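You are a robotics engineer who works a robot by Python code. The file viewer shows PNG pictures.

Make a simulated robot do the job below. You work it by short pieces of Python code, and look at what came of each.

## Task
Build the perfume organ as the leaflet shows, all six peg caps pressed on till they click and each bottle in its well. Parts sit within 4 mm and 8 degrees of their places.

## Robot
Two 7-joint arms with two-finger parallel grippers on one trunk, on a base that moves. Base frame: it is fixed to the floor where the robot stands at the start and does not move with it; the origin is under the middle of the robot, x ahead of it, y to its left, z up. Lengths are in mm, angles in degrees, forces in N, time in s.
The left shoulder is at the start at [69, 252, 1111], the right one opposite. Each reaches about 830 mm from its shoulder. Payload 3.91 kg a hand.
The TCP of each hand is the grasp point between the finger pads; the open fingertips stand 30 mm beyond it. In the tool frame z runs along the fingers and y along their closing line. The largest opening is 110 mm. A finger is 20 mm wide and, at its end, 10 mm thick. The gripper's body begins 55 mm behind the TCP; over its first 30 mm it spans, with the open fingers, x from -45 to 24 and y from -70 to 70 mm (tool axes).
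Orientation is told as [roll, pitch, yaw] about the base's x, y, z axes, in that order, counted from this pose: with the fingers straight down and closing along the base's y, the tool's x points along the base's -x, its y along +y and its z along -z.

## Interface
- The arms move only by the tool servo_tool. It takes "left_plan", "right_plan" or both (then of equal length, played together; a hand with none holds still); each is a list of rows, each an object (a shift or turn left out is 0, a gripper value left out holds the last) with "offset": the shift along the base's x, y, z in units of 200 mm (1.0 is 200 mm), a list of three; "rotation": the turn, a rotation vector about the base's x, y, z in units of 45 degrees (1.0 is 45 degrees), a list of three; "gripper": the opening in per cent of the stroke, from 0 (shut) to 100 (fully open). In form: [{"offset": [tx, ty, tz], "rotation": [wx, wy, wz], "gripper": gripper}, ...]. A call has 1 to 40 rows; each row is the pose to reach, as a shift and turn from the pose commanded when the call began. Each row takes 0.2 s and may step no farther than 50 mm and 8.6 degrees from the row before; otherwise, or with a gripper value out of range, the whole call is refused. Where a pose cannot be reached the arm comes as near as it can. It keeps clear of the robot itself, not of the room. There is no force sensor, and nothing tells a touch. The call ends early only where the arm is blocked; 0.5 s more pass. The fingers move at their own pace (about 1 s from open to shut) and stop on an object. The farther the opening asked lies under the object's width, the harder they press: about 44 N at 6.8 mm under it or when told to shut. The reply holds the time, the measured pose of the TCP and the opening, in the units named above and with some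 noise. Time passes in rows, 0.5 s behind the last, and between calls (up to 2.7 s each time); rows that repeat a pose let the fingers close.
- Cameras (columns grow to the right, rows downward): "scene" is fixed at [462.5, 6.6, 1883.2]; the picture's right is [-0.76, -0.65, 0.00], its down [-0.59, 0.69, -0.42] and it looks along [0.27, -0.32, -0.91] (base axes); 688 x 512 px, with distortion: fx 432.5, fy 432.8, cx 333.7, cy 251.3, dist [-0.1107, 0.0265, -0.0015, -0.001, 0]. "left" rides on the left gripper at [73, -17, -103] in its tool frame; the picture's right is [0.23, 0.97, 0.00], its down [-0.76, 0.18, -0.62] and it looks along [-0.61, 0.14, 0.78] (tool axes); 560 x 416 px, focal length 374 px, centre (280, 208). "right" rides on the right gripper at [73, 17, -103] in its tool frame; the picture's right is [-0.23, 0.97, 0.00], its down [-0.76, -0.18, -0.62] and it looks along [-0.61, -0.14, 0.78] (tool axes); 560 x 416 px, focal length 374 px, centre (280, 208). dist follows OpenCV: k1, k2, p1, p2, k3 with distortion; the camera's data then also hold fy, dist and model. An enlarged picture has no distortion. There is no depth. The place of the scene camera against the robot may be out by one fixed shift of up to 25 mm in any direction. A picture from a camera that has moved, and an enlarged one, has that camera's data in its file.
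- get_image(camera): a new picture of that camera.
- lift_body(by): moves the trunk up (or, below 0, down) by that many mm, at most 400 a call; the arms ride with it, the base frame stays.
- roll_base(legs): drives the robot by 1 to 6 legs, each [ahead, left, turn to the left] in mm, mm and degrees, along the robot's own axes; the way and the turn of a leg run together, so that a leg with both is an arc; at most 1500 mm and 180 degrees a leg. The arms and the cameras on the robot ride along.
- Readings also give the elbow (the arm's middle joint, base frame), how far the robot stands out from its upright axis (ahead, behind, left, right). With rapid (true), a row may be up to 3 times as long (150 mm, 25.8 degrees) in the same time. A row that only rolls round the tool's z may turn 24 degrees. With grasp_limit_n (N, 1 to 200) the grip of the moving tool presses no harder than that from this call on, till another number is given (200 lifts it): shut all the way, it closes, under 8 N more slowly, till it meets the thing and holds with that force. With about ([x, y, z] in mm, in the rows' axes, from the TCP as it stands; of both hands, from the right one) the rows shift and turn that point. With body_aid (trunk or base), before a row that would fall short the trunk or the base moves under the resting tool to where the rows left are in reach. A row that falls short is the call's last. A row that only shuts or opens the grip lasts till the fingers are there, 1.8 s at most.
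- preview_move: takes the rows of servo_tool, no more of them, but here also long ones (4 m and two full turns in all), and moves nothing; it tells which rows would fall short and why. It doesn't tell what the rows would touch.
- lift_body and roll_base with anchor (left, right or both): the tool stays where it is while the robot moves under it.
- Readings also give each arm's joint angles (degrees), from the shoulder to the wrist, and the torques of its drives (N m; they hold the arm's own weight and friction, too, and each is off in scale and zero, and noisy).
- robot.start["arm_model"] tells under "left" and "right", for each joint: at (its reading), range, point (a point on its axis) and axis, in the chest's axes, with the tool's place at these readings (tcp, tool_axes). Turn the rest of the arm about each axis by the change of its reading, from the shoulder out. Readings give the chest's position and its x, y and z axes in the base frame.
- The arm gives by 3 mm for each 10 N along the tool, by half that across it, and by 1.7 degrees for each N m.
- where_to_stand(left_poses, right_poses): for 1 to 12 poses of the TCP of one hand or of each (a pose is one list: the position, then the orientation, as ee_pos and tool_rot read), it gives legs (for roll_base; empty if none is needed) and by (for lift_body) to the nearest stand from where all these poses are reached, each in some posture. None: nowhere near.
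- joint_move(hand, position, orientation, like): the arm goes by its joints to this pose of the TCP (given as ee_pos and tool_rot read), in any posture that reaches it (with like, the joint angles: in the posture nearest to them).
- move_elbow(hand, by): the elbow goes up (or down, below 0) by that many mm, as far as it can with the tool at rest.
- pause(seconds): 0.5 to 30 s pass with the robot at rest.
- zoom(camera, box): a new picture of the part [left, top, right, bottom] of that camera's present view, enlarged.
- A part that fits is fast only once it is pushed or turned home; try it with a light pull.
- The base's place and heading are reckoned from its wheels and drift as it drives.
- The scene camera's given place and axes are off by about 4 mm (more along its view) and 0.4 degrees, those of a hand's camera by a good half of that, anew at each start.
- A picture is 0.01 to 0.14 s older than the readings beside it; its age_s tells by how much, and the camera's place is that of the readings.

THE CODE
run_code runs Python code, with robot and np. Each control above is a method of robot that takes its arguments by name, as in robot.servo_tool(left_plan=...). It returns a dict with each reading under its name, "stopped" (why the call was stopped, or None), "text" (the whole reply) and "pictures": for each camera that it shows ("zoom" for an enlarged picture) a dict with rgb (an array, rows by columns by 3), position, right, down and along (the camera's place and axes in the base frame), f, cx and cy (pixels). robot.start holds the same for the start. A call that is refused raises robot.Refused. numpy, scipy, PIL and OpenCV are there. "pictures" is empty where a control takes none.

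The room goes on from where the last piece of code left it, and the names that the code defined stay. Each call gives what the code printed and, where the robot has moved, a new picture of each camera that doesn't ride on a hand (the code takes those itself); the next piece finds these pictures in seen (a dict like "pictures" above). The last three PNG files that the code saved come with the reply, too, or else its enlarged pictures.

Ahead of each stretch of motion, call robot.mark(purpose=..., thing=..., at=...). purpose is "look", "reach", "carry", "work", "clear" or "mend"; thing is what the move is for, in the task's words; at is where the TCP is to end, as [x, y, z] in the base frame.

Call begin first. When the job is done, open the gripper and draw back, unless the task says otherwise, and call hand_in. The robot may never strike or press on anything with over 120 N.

Request:
begin()

```text
The code runs in /workdir/runs/start0.
t: 0.0
left_ee_pos: [469.2, 81.4, 1074.9]
left_tool_rot: [0.0, 0.1, 0.0]
left_opening: 110.2
left_joint angles: [130.0, 24.2, -77.0, 98.8, -76.9, 105.4, -102.4]
left_joint torques: [17.39, 0.51, 8.51, -2.62, -0.08, -0.06, 0.08]
left_elbow: [378.9, 361.6, 1175.4]
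right_ee_pos: [336.1, -325.7, 1102.1]
right_tool_rot: [0.0, -0.1, 0.0]
right_opening: 110.1
right_joint angles: [21.2, 116.7, 33.6, 129.0, -54.3, 90.7, -130.9]
right_joint torques: [6.87, 10.13, 5.3, -3.91, -0.02, 0.02, 0.0]
right_elbow: [114.5, -538.8, 1269.5]
trunk travel left (down, up): [-375.0, 139.0]
robot x, y, heading: [3.6, -0.9, -0.3]
stands out: [514.0, 300.0, 429.0, 621.0]
chest position: [51.5, 0.1, 1119.9]
chest axes: [[0.8749, 0.0, -0.4843], [0.0, 1.0, 0.0], [0.4843, 0.0, 0.8749]]
at 0 s; pictures: scene
```

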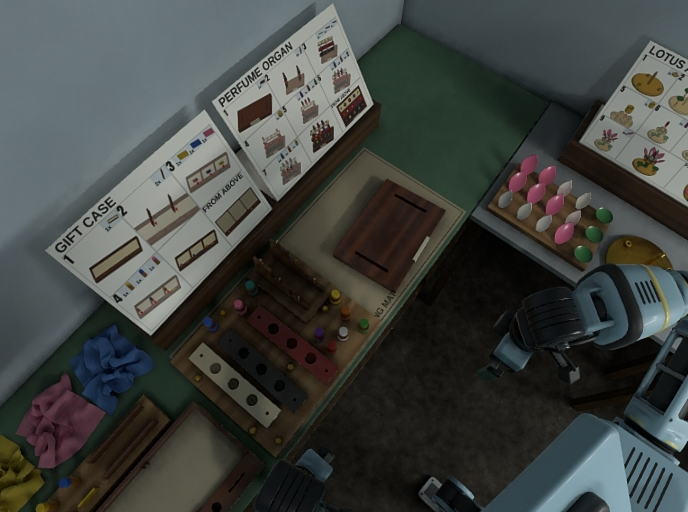

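```python
import PIL.Image as I
def save(p,name):
    I.fromarray(np.asarray(p['rgb']).astype(np.uint8)).save(name)
def info(p):
    return {k:(np.round(v,4).tolist() if not isinstance(v,str) and v is not None else v) for k,v in p.items() if k!='rgb'}
print(robot.start.keys())
print(robot.start['arm_model'])
for k,p in robot.start['pictures'].items(): print(k,info(p))
r=robot.zoom(camera='scene',box=[205,0,385,200]); save(r['pictures']['zoom'],'z1.png'); print(info(r['pictures']['zoom']), r['pictures']['zoom']['rgb'].shape)
r=robot.zoom(camera='scene',box=[165,230,385,460]); save(r['pictures']['zoom'],'z2.png')
r=robot.zoom(camera='scene',box=[280,140,470,320]); save(r['pictures']['zoom'],'z3.png')
```

```text
dict_keys(['stopped', 'text', 't', 'left_ee_pos', 'left_tool_rot', 'left_opening', 'left_joint angles', 'left_joint torques', 'left_elbow', 'right_ee_pos', 'right_tool_rot', 'right_opening', 'right_joint angles', 'right_joint torques', 'right_elbow', 'trunk travel left (down, up)', 'robot x, y, heading', 'stands out', 'chest position', 'chest axes', 'pictures', 'arm_model'])
{'left': {'at': [129.98, 24.19, -77.05, 98.85, -76.94, 105.42, -102.4], 'range': [[-66.0, 170.0], [-23.0, 147.0], [-147.0, 147.0], [2.0, 144.0], [-164.0, 164.0], [-115.0, 115.0], [-172.0, 172.0]], 'point': [[20.0, 182.0, 0.0], [20.0, 252.0, 0.0], [89.8, 292.9, 58.5], [257.5, 361.7, 207.9], [284.1, 277.2, 260.0], [295.1, 80.5, 329.6], [321.7, 80.5, 281.5]], 'axis': [[0.0, -1.0, 0.0], [-0.6426, 0.0, 0.7662], [-0.699, -0.4097, -0.5861], [0.6966, -0.2044, -0.6877], [-0.0525, 0.9414, -0.3331], [0.8545, 0.215, 0.4729], [-0.4843, 0.0001, 0.8749]], 'slides': [False, False, False, False, False, False, False], 'tcp': [387.1, 80.5, 163.4], 'tool_axes': [[-0.8749, -0.0003, -0.4843], [-0.0003, 1.0, -0.0002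], [0.4843, -0.0001, -0.8749]]}, 'right': {'at': [21.21, 116.75, 33.62, 128.99, -54.31, 90.69, -130.89], 'range': [[-66.0, 170.0], [-23.0, 147.0], [-147.0, 147.0], [2.0, 144.0], [-164.0, 164.0], [-115.0, 115.0], [-172.0, 172.0]], 'point': [[20.0, -182.0, 0.0], [20.0, -252.0, 0.0], [3.7, -341.2, 41.9], [-16.3, -541.7, 162.5], [46.9, -483.6, 219.0], [165.3, -325.7, 287.6], [192.0, -325.7, 239.5]], 'axis': [[0.0, -1.0, 0.0], [-0.9323, 0.0, -0.3618], [-0.1628, -0.893, 0.4196], [-0.7852, 0.3748, 0.4929], [0.5668, 0.7555, 0.3285], [-0.6605, 0.6551, -0.3668], [0.4855, -0.0001, -0.8743]], 'slides': [False, False, False, False, False, False, False], 'tcp': [257.6, -325.8, 121.5], 'tool_axes': [[-0.8743, 0.0007, -0.4855], [0.0006, 1.0, 0.0003], [0.4855, -0.0001, -0.8743]]}}
scene {'position': [462.5, 6.6, 1883.2], 'right': [-0.7612, -0.6486, 0.0], 'down': [-0.5894, 0.6917, -0.4174], 'along': [0.2707, -0.3177, -0.9087], 'f': 432.5, 'cx': 333.7, 'cy': 251.3, 'fy': 432.8, 'dist': [-0.1107, 0.0265, -0.0015, -0.001, 0.0], 'model': 'radial', 'age_s': 0.084}
right {'position': [261.7, -307.5, 1205.4], 'right': [0.2289, 0.9735, -0.0004], 'down': [0.7596, -0.1784, 0.6255], 'along': [0.6088, -0.1435, -0.7803], 'f': 373.8, 'cx': 280.0, 'cy': 208.0, 'age_s': 0.027}
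left {'position': [395.9, 63.7, 1178.7], 'right': [-0.2277, 0.9738, 0.0027], 'down': [0.7611, 0.1762, 0.6243], 'along': [0.6073, 0.1443, -0.7812], 'f': 373.8, 'cx': 280.0, 'cy': 208.0, 'age_s': 0.015}
{'position': [462.5, 6.6, 1883.2], 'right': [-0.7612, -0.6486, 0.0], 'down': [-0.5894, 0.6917, -0.4174], 'along': [0.2707, -0.3177, -0.9087], 'f': 1045.5, 'cx': 441.6, 'cy': 633.6, 'age_s': 0.084} (510, 688, 3)
at 0 s; pictures: z1.png, z2.png, z3.png
```

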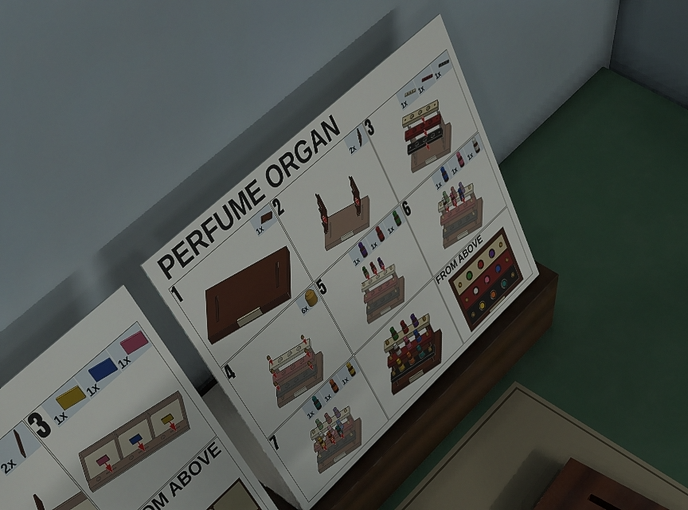

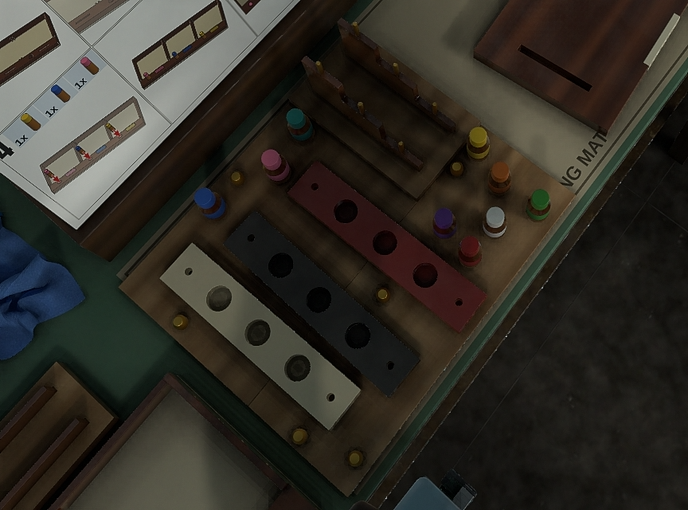

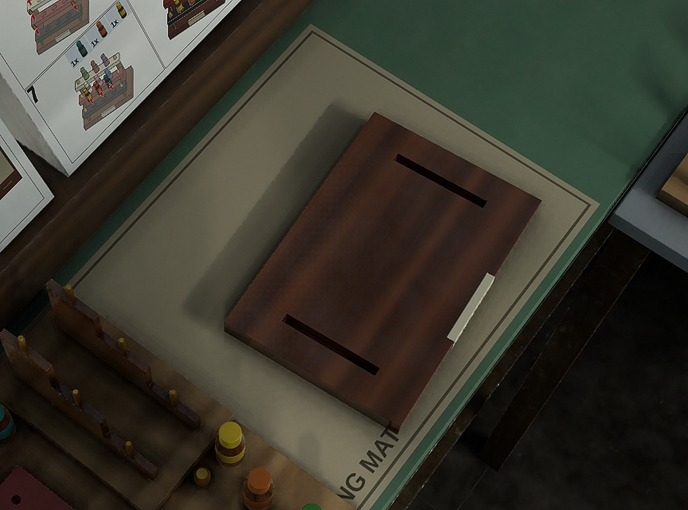

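```python
import cv2
def Z(cam,box):
    return robot.zoom(camera=cam,box=box)['pictures']['zoom']
def ray(p,u,v):
    R=np.array([p['right'],p['down'],p['along']],float).T
    fx=p['f']; fy=p.get('fy',fx)
    if p.get('dist') is not None:
        K=np.array([[fx,0,p['cx']],[0,fy,p['cy']],[0,0,1]])
        x,y=cv2.undistortPoints(np.array([[[u,v]]],float),K,np.array(p['dist'],float))[0,0]
    else: x=(u-p['cx'])/fx; y=(v-p['cy'])/fy
    d=R@np.array([x,y,1.]); return np.array(p['position'],float), d/np.linalg.norm(d)
def onz(p,u,v,z):
    o,d=ray(p,u,v); return o+d*(z-o[2])/d[2]
def proj(p,X):
    X=np.atleast_2d(np.array(X,float))
    R=np.array([p['right'],p['down'],p['along']],float)
    c=(X-np.array(p['position']))@R.T
    x=c[:,0]/c[:,2]; y=c[:,1]/c[:,2]
    if p.get('dist') is not None:
        k1,k2,p1,p2,k3=p['dist']; r2=x*x+y*y; s=1+k1*r2+k2*r2**2+k3*r2**3
        x,y=x*s+2*p1*x*y+p2*(r2+2*x*x), y*s+p1*(r2+2*y*y)+2*p2*x*y
    return np.stack([p['f']*x+p['cx'],p.get('fy',p['f'])*y+p['cy']],1)
z1=Z('scene',[205,0,385,200])
corn=[(142,264),(441,14),(539,275),(305,514)]
dirs=[ray(z1,*c)[1] for c in corn]
# homography leaflet->direction
W,H=1600,1200
R=np.array([z1['right'],z1['down'],z1['along']])
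n=np.array([(R@d)[:2]/(R@d)[2] for d in dirs],np.float32)
Hm=cv2.getPerspectiveTransform(np.array([[0,0],[W,0],[W,H],[0,H]],np.float32),n)
out=np.zeros((H,W,3),np.float32); wt=np.zeros((H,W,1),np.float32)
for box in [[205,60,305,140],[260,0,360,80],[285,50,385,130],[235,120,335,200],[265,80,365,160],[245,40,345,120],[290,80,390,160]]:
    p=Z('scene',box)
    K=np.array([[p['f'],0,p['cx']],[0,p['f'],p['cy']],[0,0,1]])
    M=K@Hm
    im=cv2.warpPerspective(p['rgb'].astype(np.float32),M,(W,H),flags=cv2.INTER_CUBIC|cv2.WARP_INVERSE_MAP)
    m=cv2.warpPerspective(np.ones(p['rgb'].shape[:2],np.float32),M,(W,H),flags=cv2.INTER_NEAREST|cv2.WARP_INVERSE_MAP)
    m=cv2.erode(m,np.ones((9,9)))[...,None]
    out+=im*m; wt+=m
    print(p['f'])
out=np.clip(out/np.maximum(wt,1)*1.45,0,255).astype(np.uint8)
I.fromarray(out).save('leaf.png')
I.fromarray(out[100:500]).resize((2000,500),I.LANCZOS).save('leafa.png')
I.fromarray(out[780:,500:]).resize((1980,756),I.LANCZOS).save('leafb.png')
```

```text
2602.4
2541.9
2628.0
2698.8
2665.8
2599.6
2665.8
at 0 s; pictures: leaf.png, leafa.png, leafb.png
```

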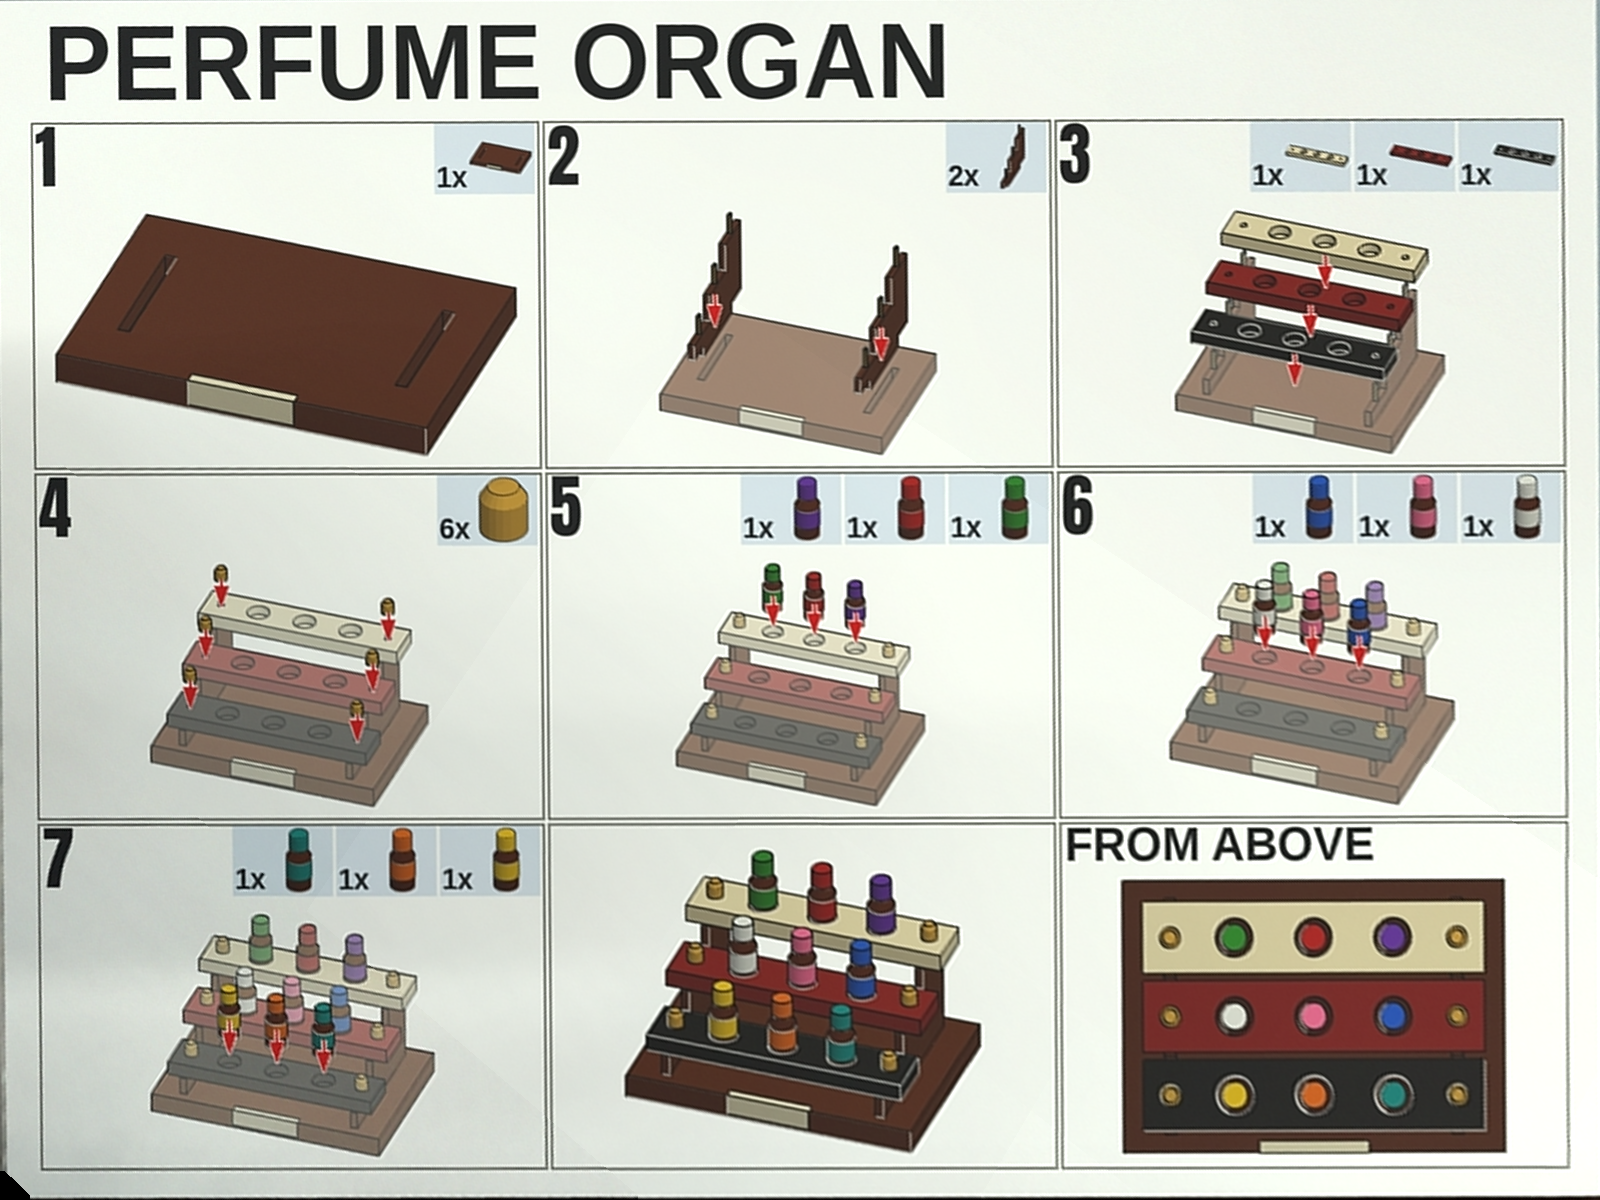

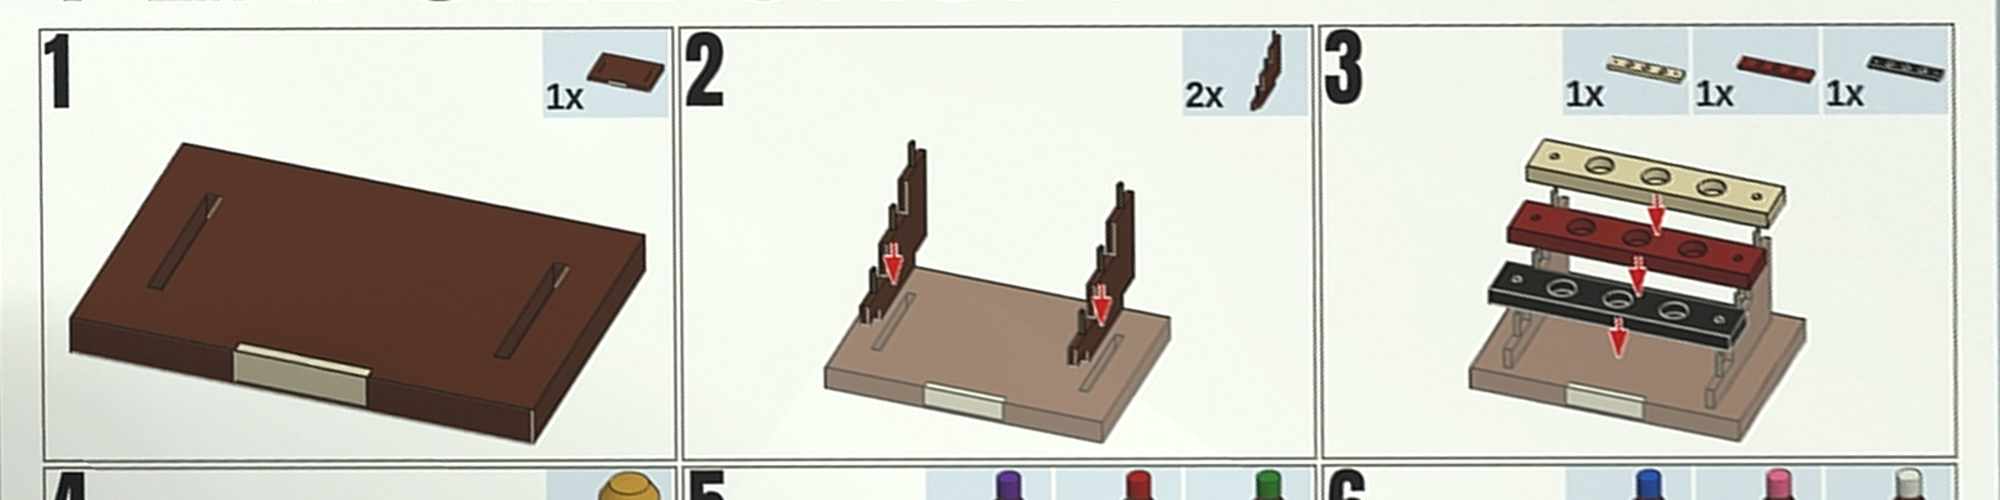

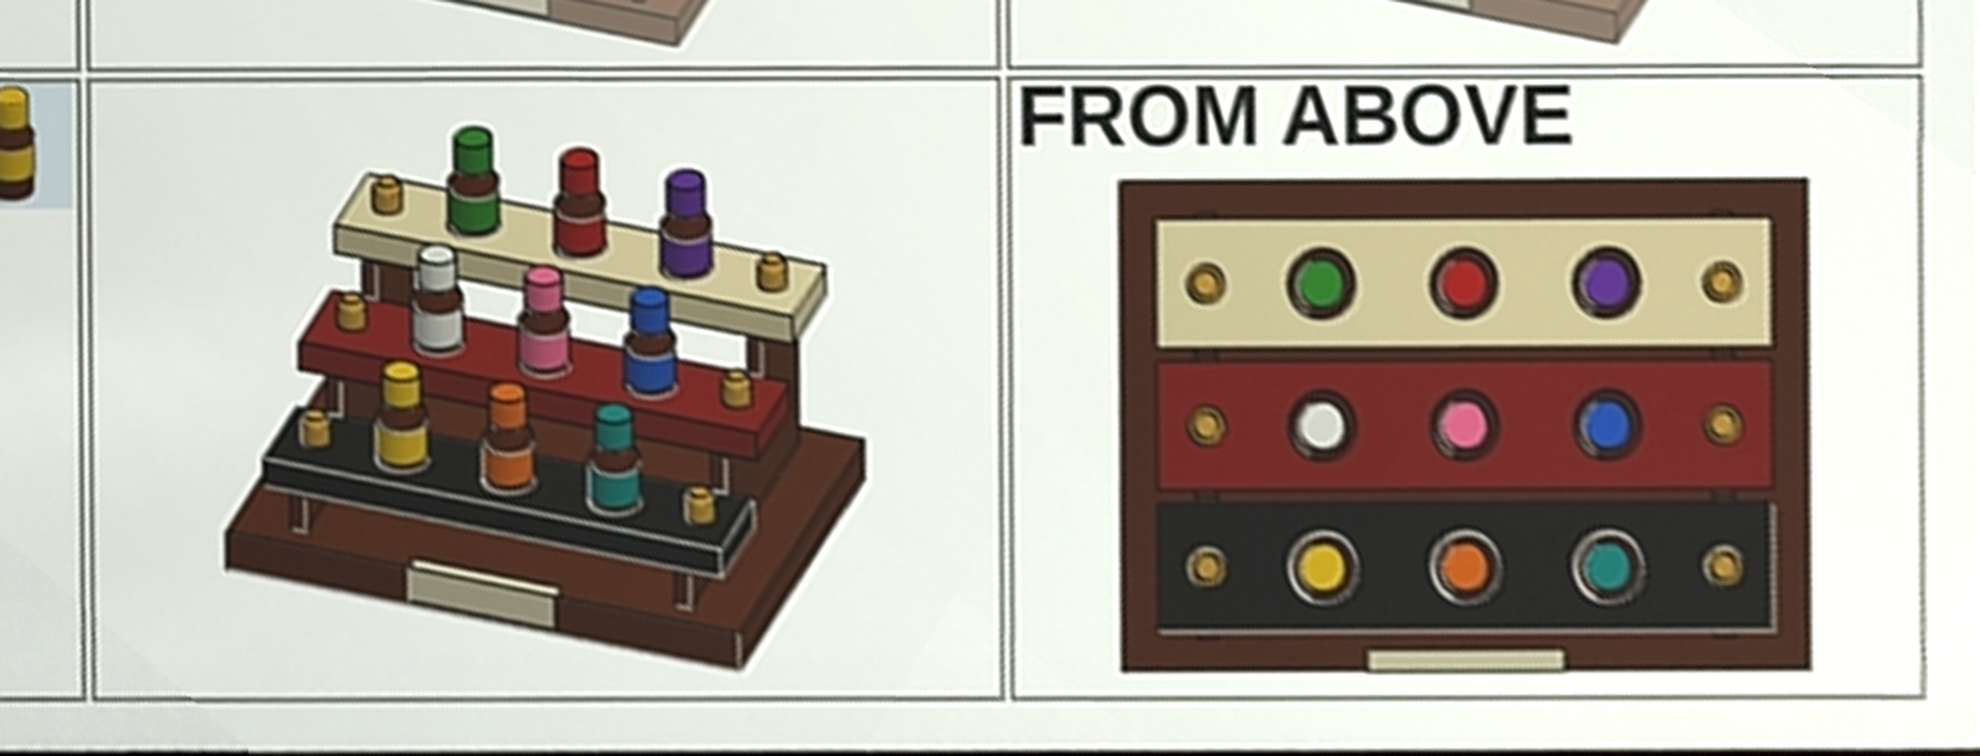

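```python
def G(cam): return robot.get_image(camera=cam)['pictures'][cam]
def sv(p,name,s=1,g=1.0):
    a=p['rgb'] if isinstance(p,dict) else p
    a=np.clip(255*(a/255.)**(1/g),0,255).astype(np.uint8)
    im=I.fromarray(a)
    if s!=1: im=im.resize((int(im.width*s),int(im.height*s)),I.LANCZOS)
    im.save(name)
L0=G('left'); R0=G('right'); S0=G('scene')
sv(L0,'l.png',2,1.3); sv(R0,'r.png',2,1.3); sv(S0,'s.png',2,1.4)
```

```text
at 0 s; pictures: l.png, r.png, s.png
```

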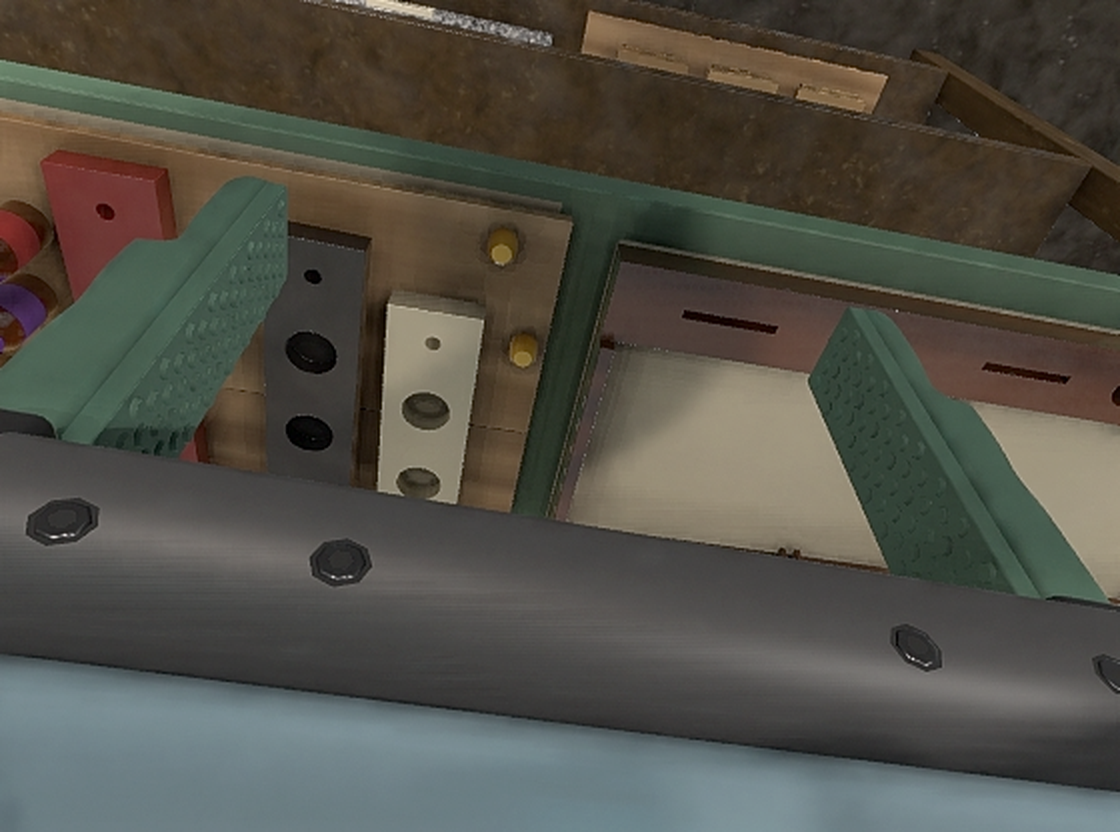

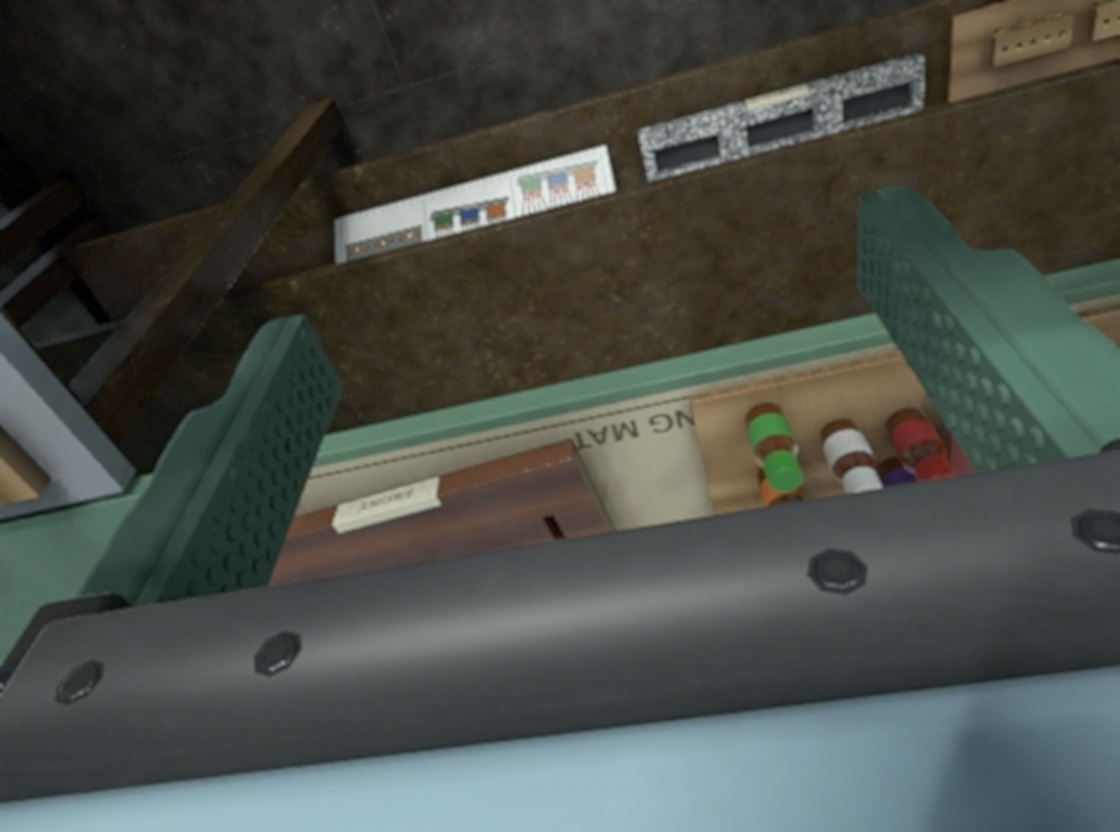

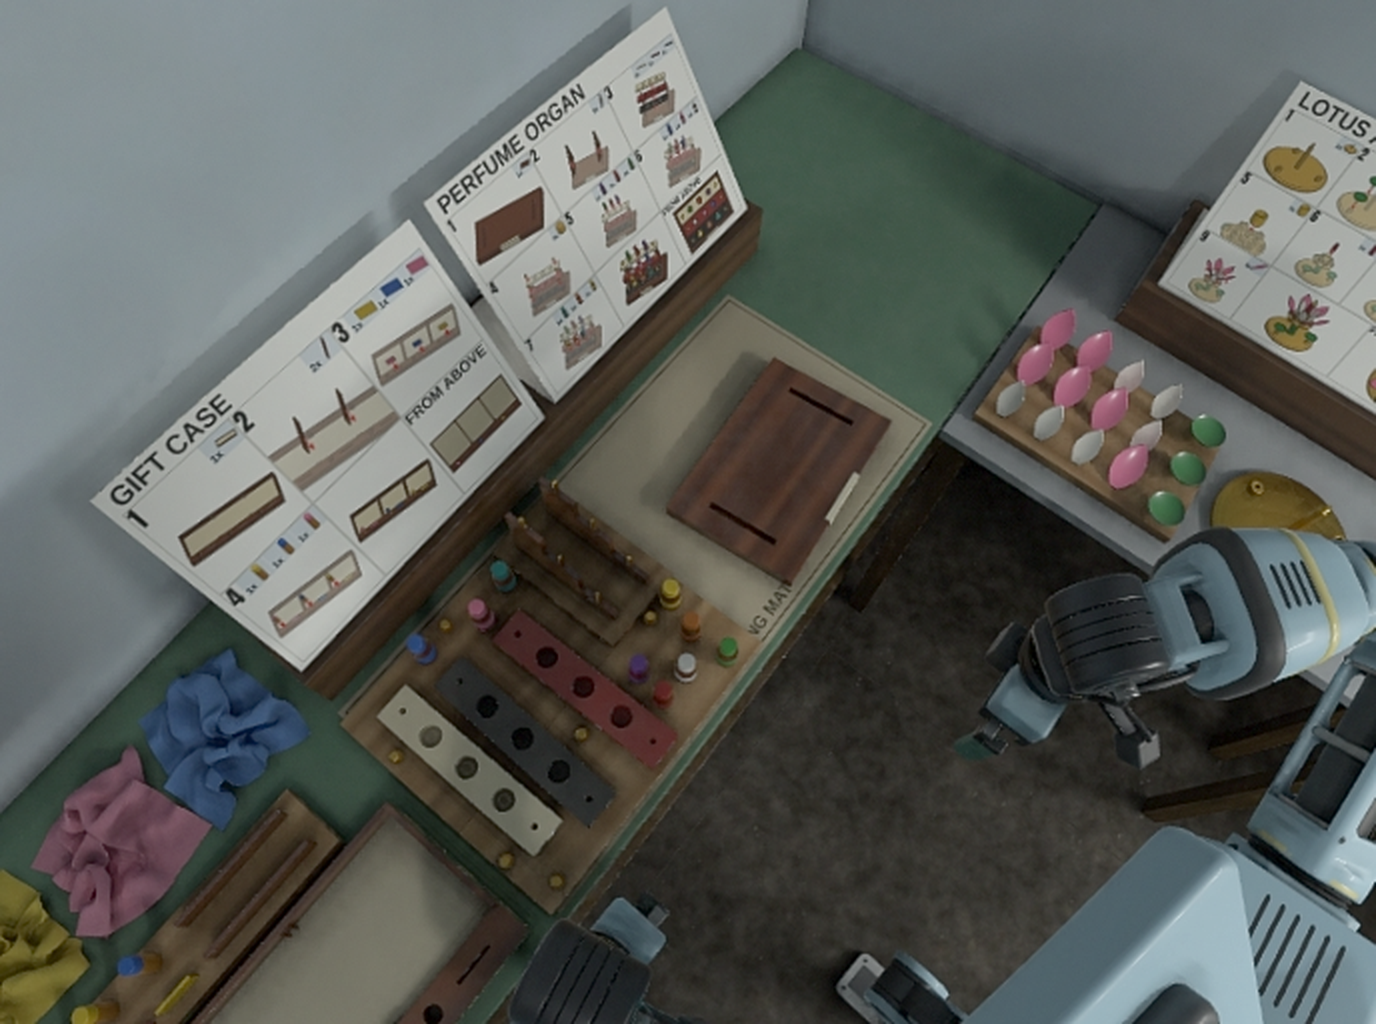

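```python
A1=Z('scene',[240,228,345,330]); sv(A1,'a1.png',2,1.6)
A2=Z('scene',[290,275,385,385]); sv(A2,'a2.png',2,1.6)
A3=Z('scene',[165,320,325,465]); sv(A3,'a3.png',2,1.6)
for p in (A1,A2,A3): print(info(p))
```

```text
{'position': [462.5, 6.6, 1883.2], 'right': [-0.7612, -0.6486, 0.0], 'down': [-0.5894, 0.6917, -0.4174], 'along': [0.2707, -0.3177, -0.9087], 'f': 2145.1, 'cx': 550.1, 'cy': 115.8, 'age_s': 0.084}
{'position': [462.5, 6.6, 1883.2], 'right': [-0.7612, -0.6486, 0.0], 'down': [-0.5894, 0.6917, -0.4174], 'along': [0.2707, -0.3177, -0.9087], 'f': 1972.6, 'cx': 325.9, 'cy': -108.4, 'age_s': 0.084}
{'position': [462.5, 6.6, 1883.2], 'right': [-0.7612, -0.6486, 0.0], 'down': [-0.5894, 0.6917, -0.4174], 'along': [0.2707, -0.3177, -0.9087], 'f': 1425.4, 'cx': 648.6, 'cy': -227.3, 'age_s': 0.084}
at 0 s; pictures: a1.png, a2.png, a3.png
```

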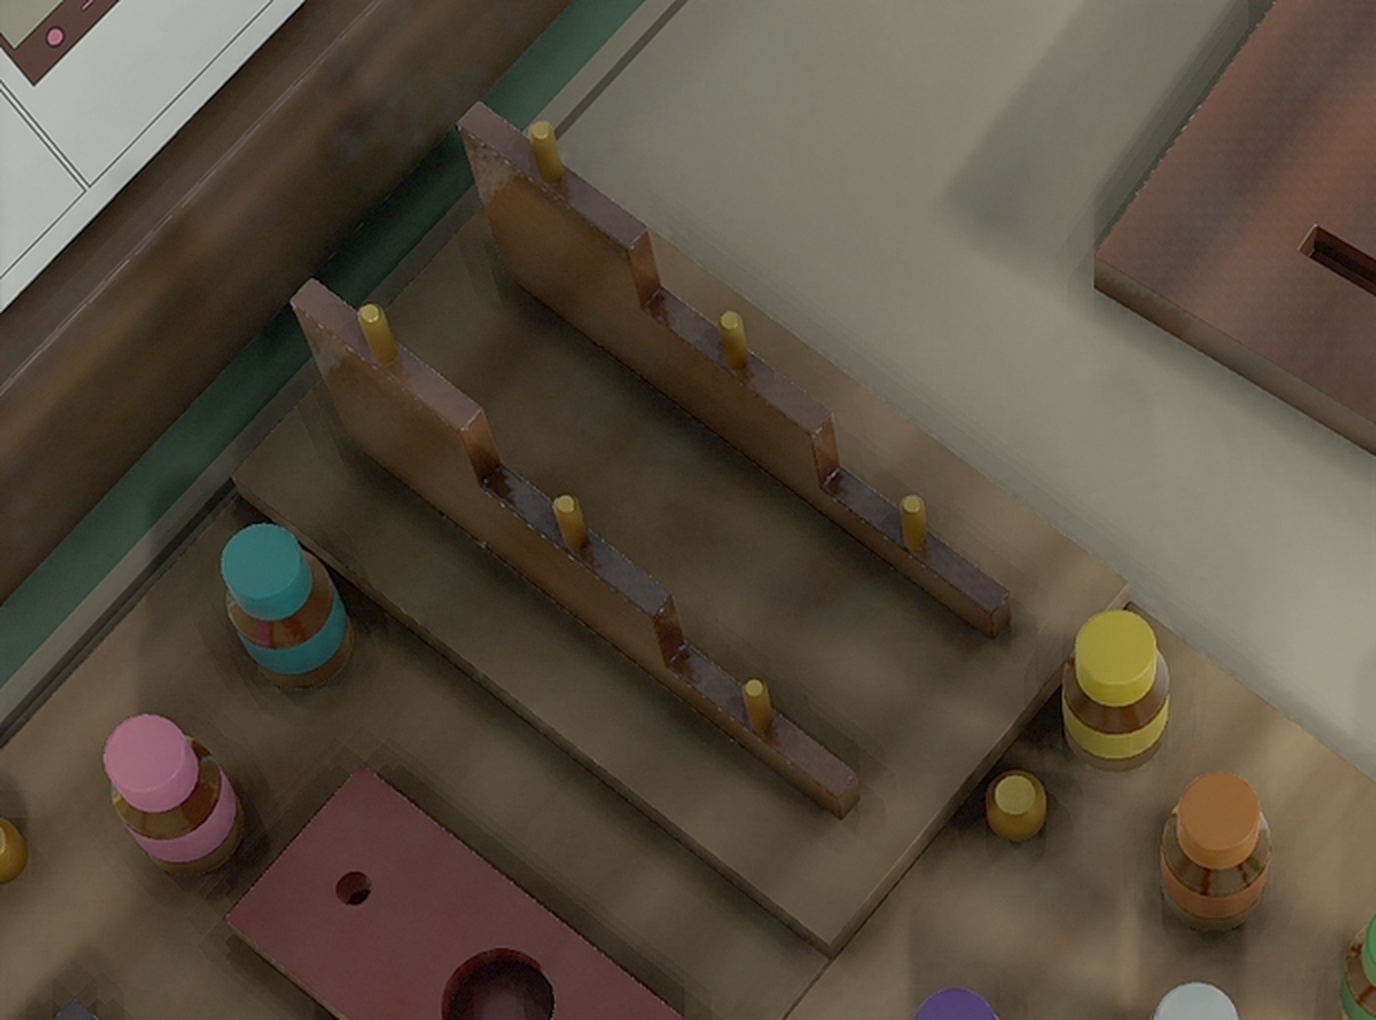

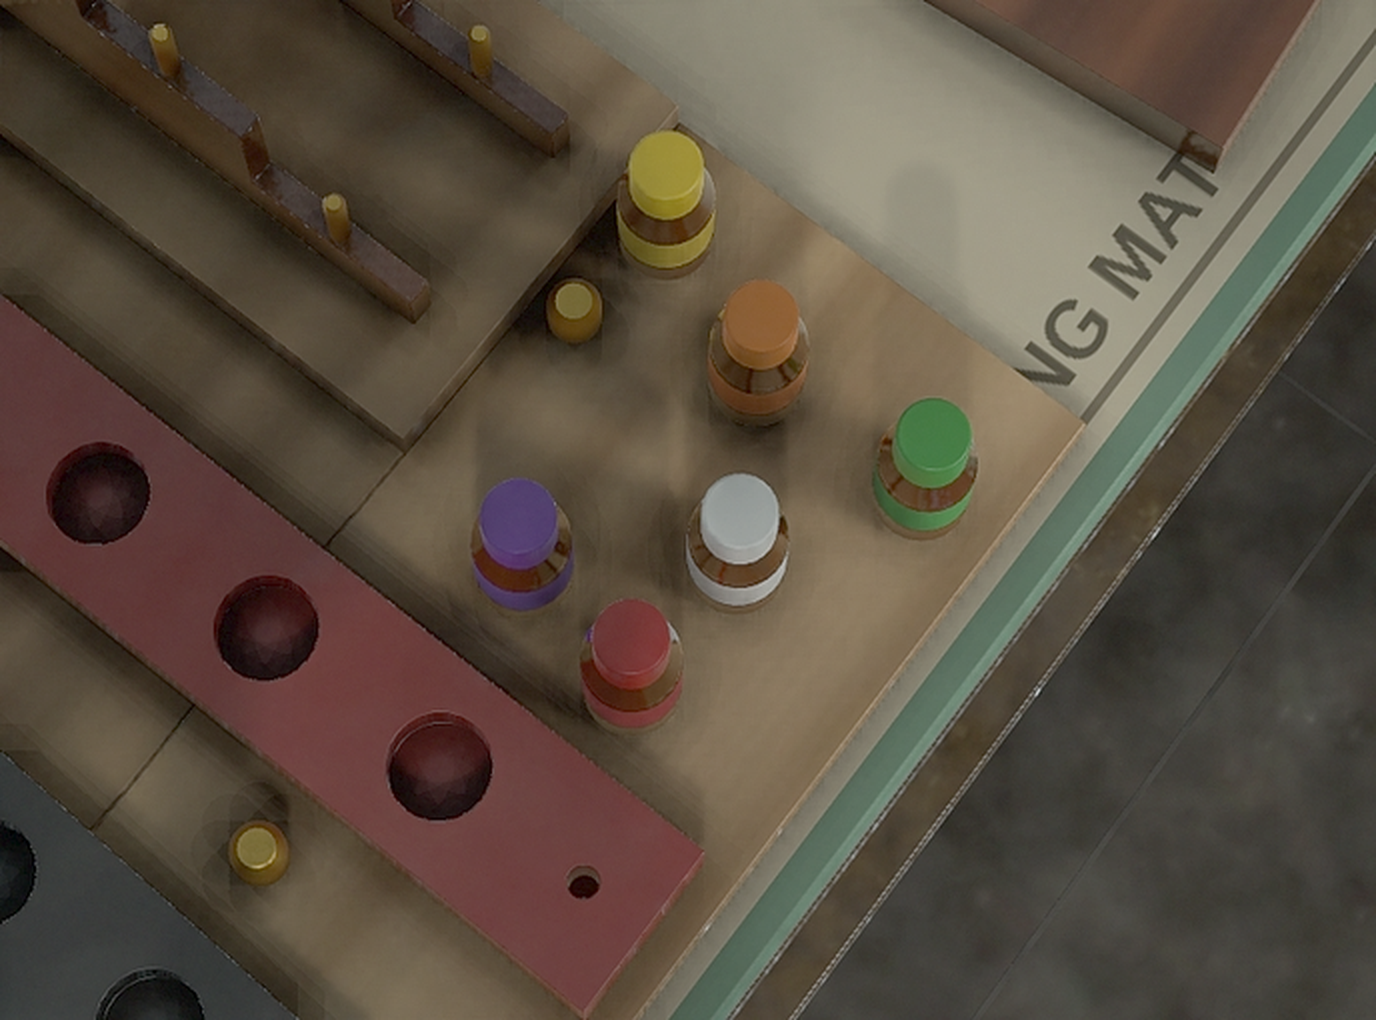

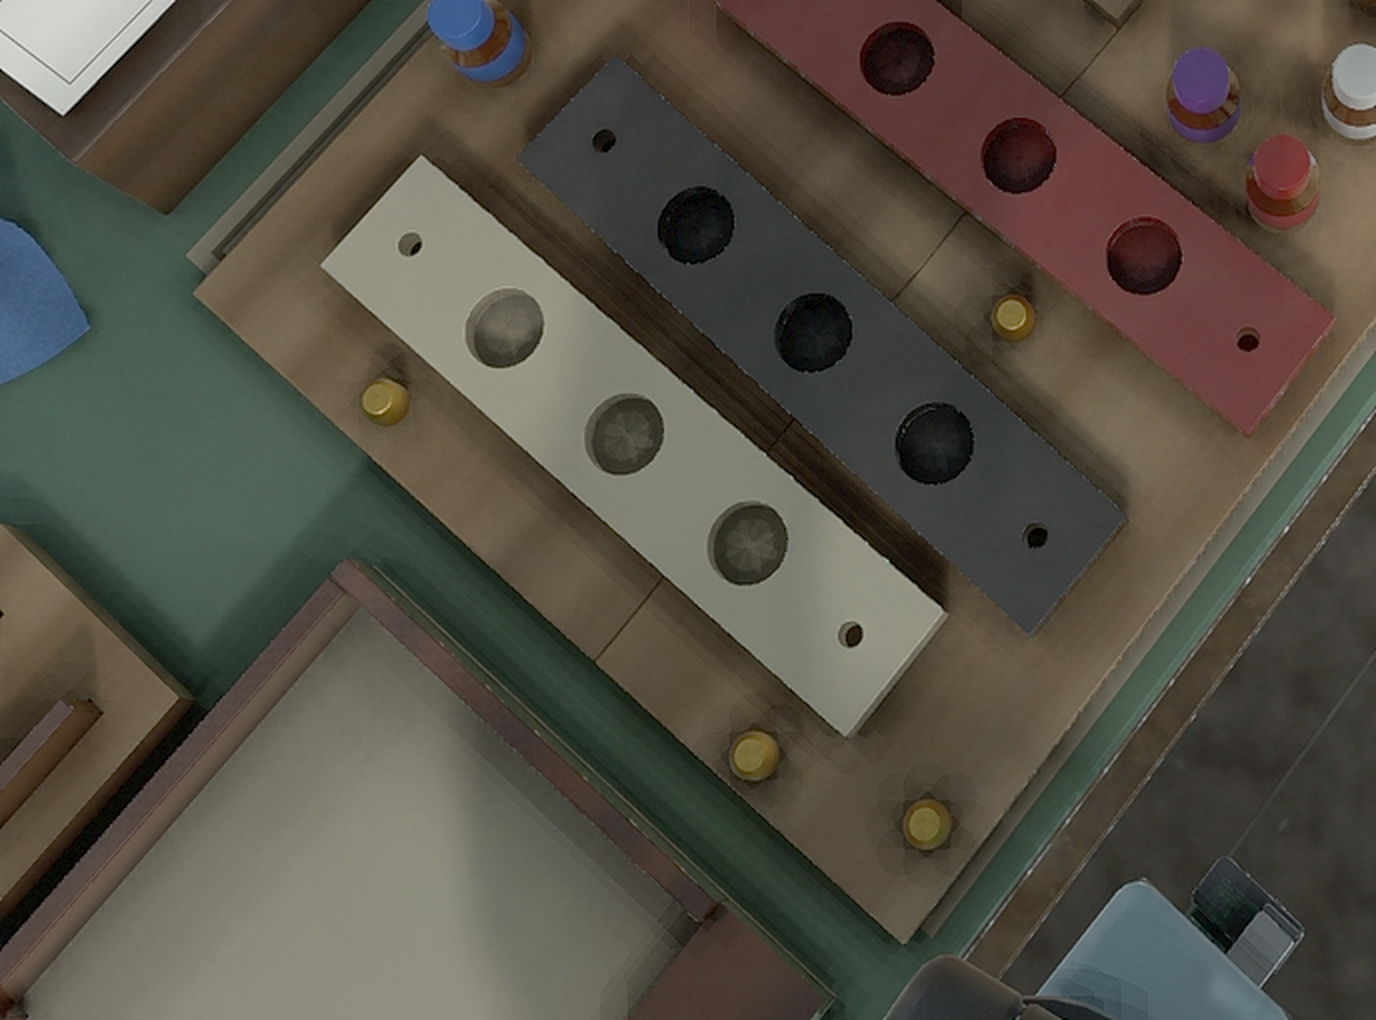

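```python
B1=Z('left',[0,60,200,210]); sv(B1,'a1.png',2,1.2)
B2=Z('left',[130,90,310,260]); sv(B2,'a2.png',2,1.2)
B3=Z('right',[260,160,490,290]); sv(B3,'a3.png',2,1.2)
for p in (B1,B2,B3): print(info(p),p['rgb'].shape)
```

```text
{'position': [395.9, 63.7, 1178.7], 'right': [-0.2277, 0.9738, 0.0027], 'down': [0.7611, 0.1762, 0.6243], 'along': [0.6073, 0.1443, -0.7812], 'f': 1036.6, 'cx': 776.5, 'cy': 410.5, 'age_s': 0.015} (416, 560, 3)
{'position': [395.9, 63.7, 1178.7], 'right': [-0.2277, 0.9738, 0.0027], 'down': [0.7611, 0.1762, 0.6243], 'along': [0.6073, 0.1443, -0.7812], 'f': 914.6, 'cx': 426.8, 'cy': 288.8, 'age_s': 0.015} (416, 560, 3)
{'position': [261.7, -307.5, 1205.4], 'right': [0.2289, 0.9735, -0.0004], 'down': [0.7596, -0.1784, 0.6255], 'along': [0.6088, -0.1435, -0.7803], 'f': 910.0, 'cx': 48.7, 'cy': 166.6, 'age_s': 0.027} (416, 560, 3)
at 0 s; pictures: a1.png, a2.png, a3.png
```

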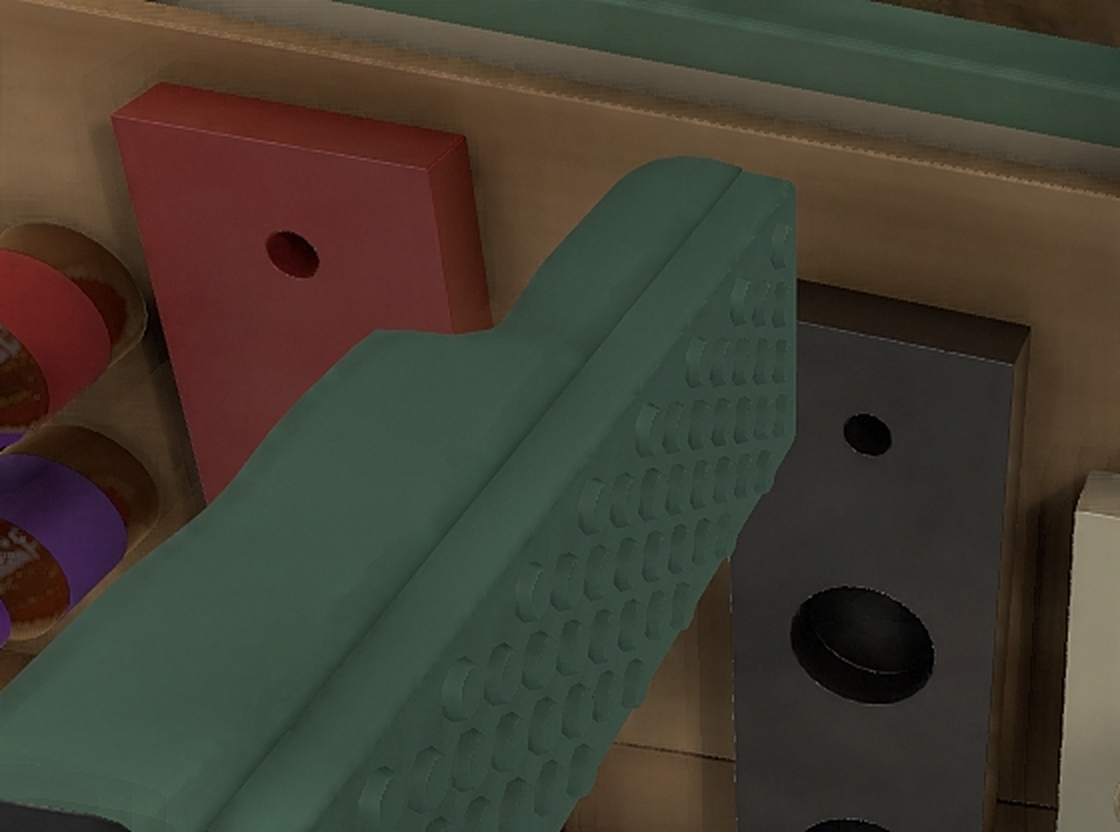

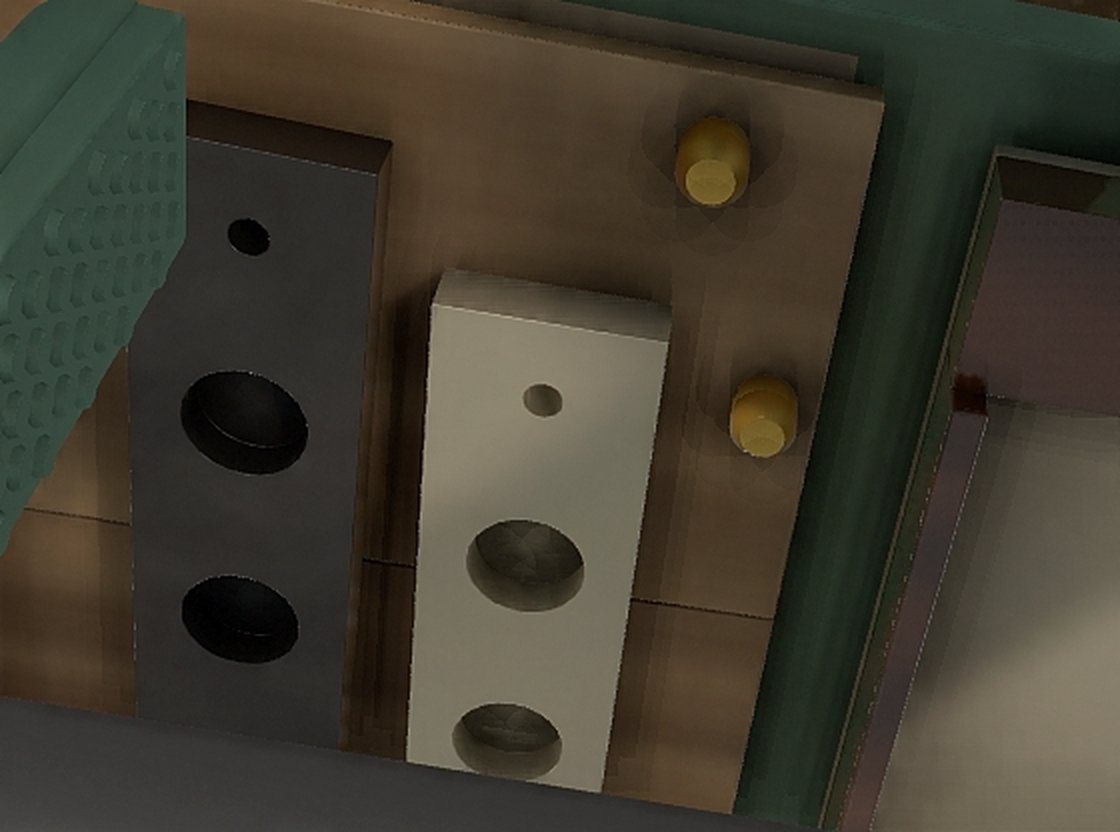

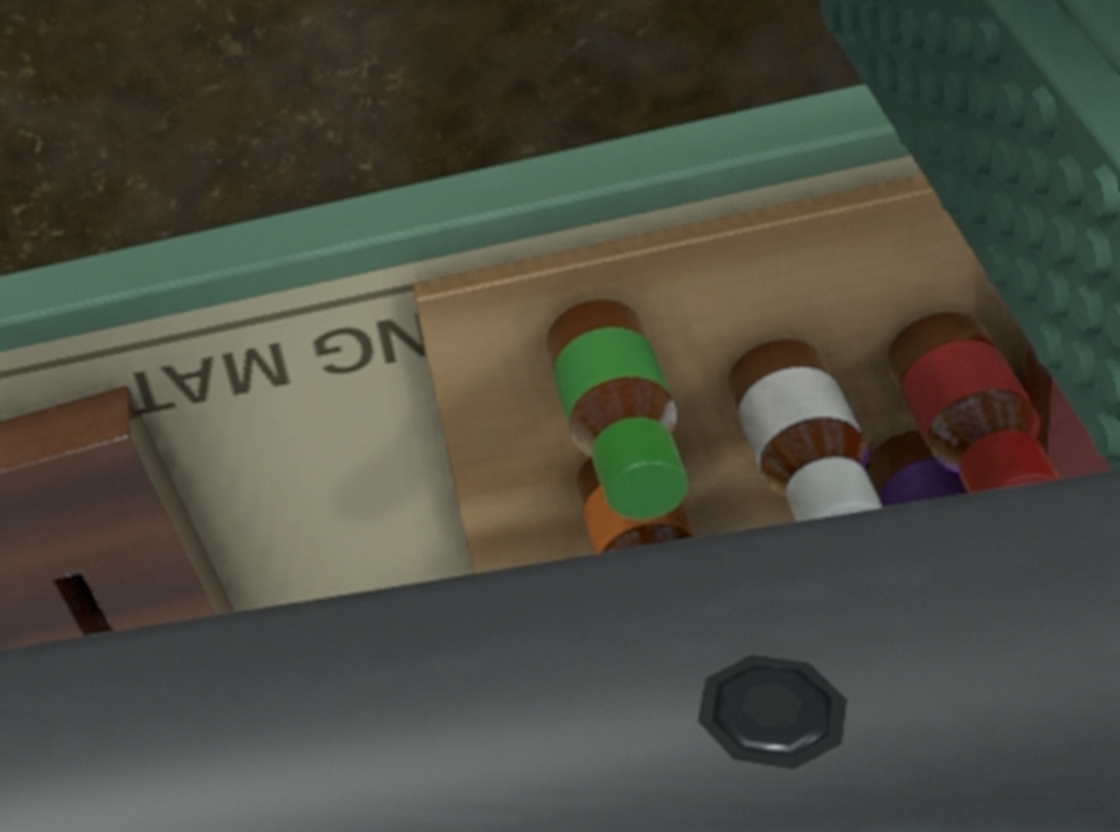

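```python
from scipy.optimize import least_squares
from scipy.spatial.transform import Rotation as Rot
np.set_printoptions(precision=2,suppress=True,linewidth=160)
def tri(obs):
    A=np.zeros((3,3)); b=np.zeros(3); rs=[]
    for p,u,v in obs:
        o,d=ray(p,u,v); M=np.eye(3)-np.outer(d,d); A+=M; b+=M@o; rs.append((o,M))
    X=np.linalg.solve(A,b)
    return X,[round(float(np.linalg.norm(M@(X-o))),1) for o,M in rs]
h=lambda p,u,v:(p,u/2,v/2)
pts0={
'redhole':[h(A2,584,882),h(B1,292,254)],
'redc1':[h(A2,703,853),h(B1,112,118)],
'redc2':[h(A2,585,1013),h(B1,428,170)],
'blkhole':[h(A3,1035,535),h(B1,867,434)],
'blkc':[h(A3,1030,631),h(B1,1013,365)],
'crhole':[h(A3,850,634),h(B2,543,400)],
'crc1':[h(A3,946,613),h(B2,432,305)],
'crc2':[h(A3,846,736),h(B2,668,341)],
'crw':[h(A3,748,543),h(B2,525,565)],
'cap1':[h(A3,924,825),h(B2,710,182)],
'cap2':[h(A3,750,755),h(B2,762,438)],
'trayc':[h(A3,903,943),h(B2,884,102)],
'green':[h(A2,934,435),h(B3,647,489)],
'trayc2':[h(A2,1085,423),h(B3,418,300)],
'basec':[h(A2,1222,146),h(B3,128,437)],
}
for k,o in pts0.items(): print(k,*tri(o))
```

```text
redhole [ 583.26 -108.81  846.75] [0.3, 0.3]
redc1 [ 564.98 -133.81  847.11] [0.1, 0.1]
redc2 [561.8  -84.26 848.86] [0.2, 0.2]
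blkhole [595.57 -12.47 847.94] [1.6, 1.6]
blkc [576.04  11.65 847.94] [1.3, 1.3]
crhole [622.32  51.   846.11] [2.4, 2.4]
crc1 [601.37  25.49 850.58] [1.8, 1.8]
crc2 [601.06  74.85 846.7 ] [2.4, 2.4]
crw [670.04  52.65 844.19] [2.5, 2.5]
cap1 [562.06  77.16 848.82] [2.8, 2.8]
cap2 [621.97  99.65 844.61] [2.9, 2.9]
trayc [544.78 108.64 832.27] [2.8, 2.8]
green [ 583.7  -248.07  889.76] [0.9, 0.9]
trayc2 [ 561.39 -292.17  831.35] [0.7, 0.7]
basec [ 579.11 -374.23  845.3 ] [0.3, 0.3]
at 0 s; pictures: none, as the robot has not moved
```

```python
tiles=[Z('scene',b) for b in ([160,300,300,410],[200,360,340,470],[260,290,400,400],[200,230,340,340],[280,200,420,310],[340,150,480,260],[270,130,410,240],[160,240,300,350],[340,230,480,340],[260,370,400,480])]
def ortho(ps,z,x0,x1,y0,y1,s=2,g=1.5,grid=50):
    # up = +x, left = +y
    ys=np.arange(y1,y0,-1/s)-0.5/s; xs=np.arange(x1,x0,-1/s)-0.5/s
    Y,X=np.meshgrid(ys,xs)
    P=np.stack([X.ravel(),Y.ravel(),np.full(X.size,z)],1)
    out=np.zeros(X.shape+(3,),np.float32); wt=np.zeros(X.shape+(1,),np.float32)
    for p in ps:
        uv=proj(p,P).astype(np.float32)-0.5
        mx=uv[:,0].reshape(X.shape); my=uv[:,1].reshape(X.shape)
        im=cv2.remap(p['rgb'].astype(np.float32),mx,my,cv2.INTER_CUBIC)
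        hh,ww=p['rgb'].shape[:2]
        m=np.clip(np.minimum(np.minimum(mx-1,ww-2-mx),np.minimum(my-1,hh-2-my)),0,40)[...,None]
        out+=im*m; wt+=m
    out=np.clip(out/np.maximum(wt,1e-3),0,255)
    out=np.ascontiguousarray((255*(out/255)**(1/g)).astype(np.uint8))
    if grid:
        for x in np.arange(np.ceil(x0/grid)*grid,x1,grid):
            v=int((x1-x)*s); cv2.line(out,(0,v),(14,v),(255,255,0),1); cv2.putText(out,str(int(x)),(16,v+5),0,0.5,(255,255,0),1)
            for y in np.arange(np.ceil(y0/grid)*grid,y1,grid):
                cv2.circle(out,(int((y1-y)*s),v),1,(0,255,255),-1)
        for y in np.arange(np.ceil(y0/grid)*grid,y1,grid):
            u=int((y1-y)*s); cv2.line(out,(u,0),(u,14),(255,255,0),1); cv2.putText(out,str(int(y)),(u-16,30),0,0.5,(255,255,0),1)
    return out
o=ortho(tiles,847,500,1000,-700,160,s=2)
I.fromarray(o).save('o.png')
```

```text
at 0 s; pictures: o.png
```

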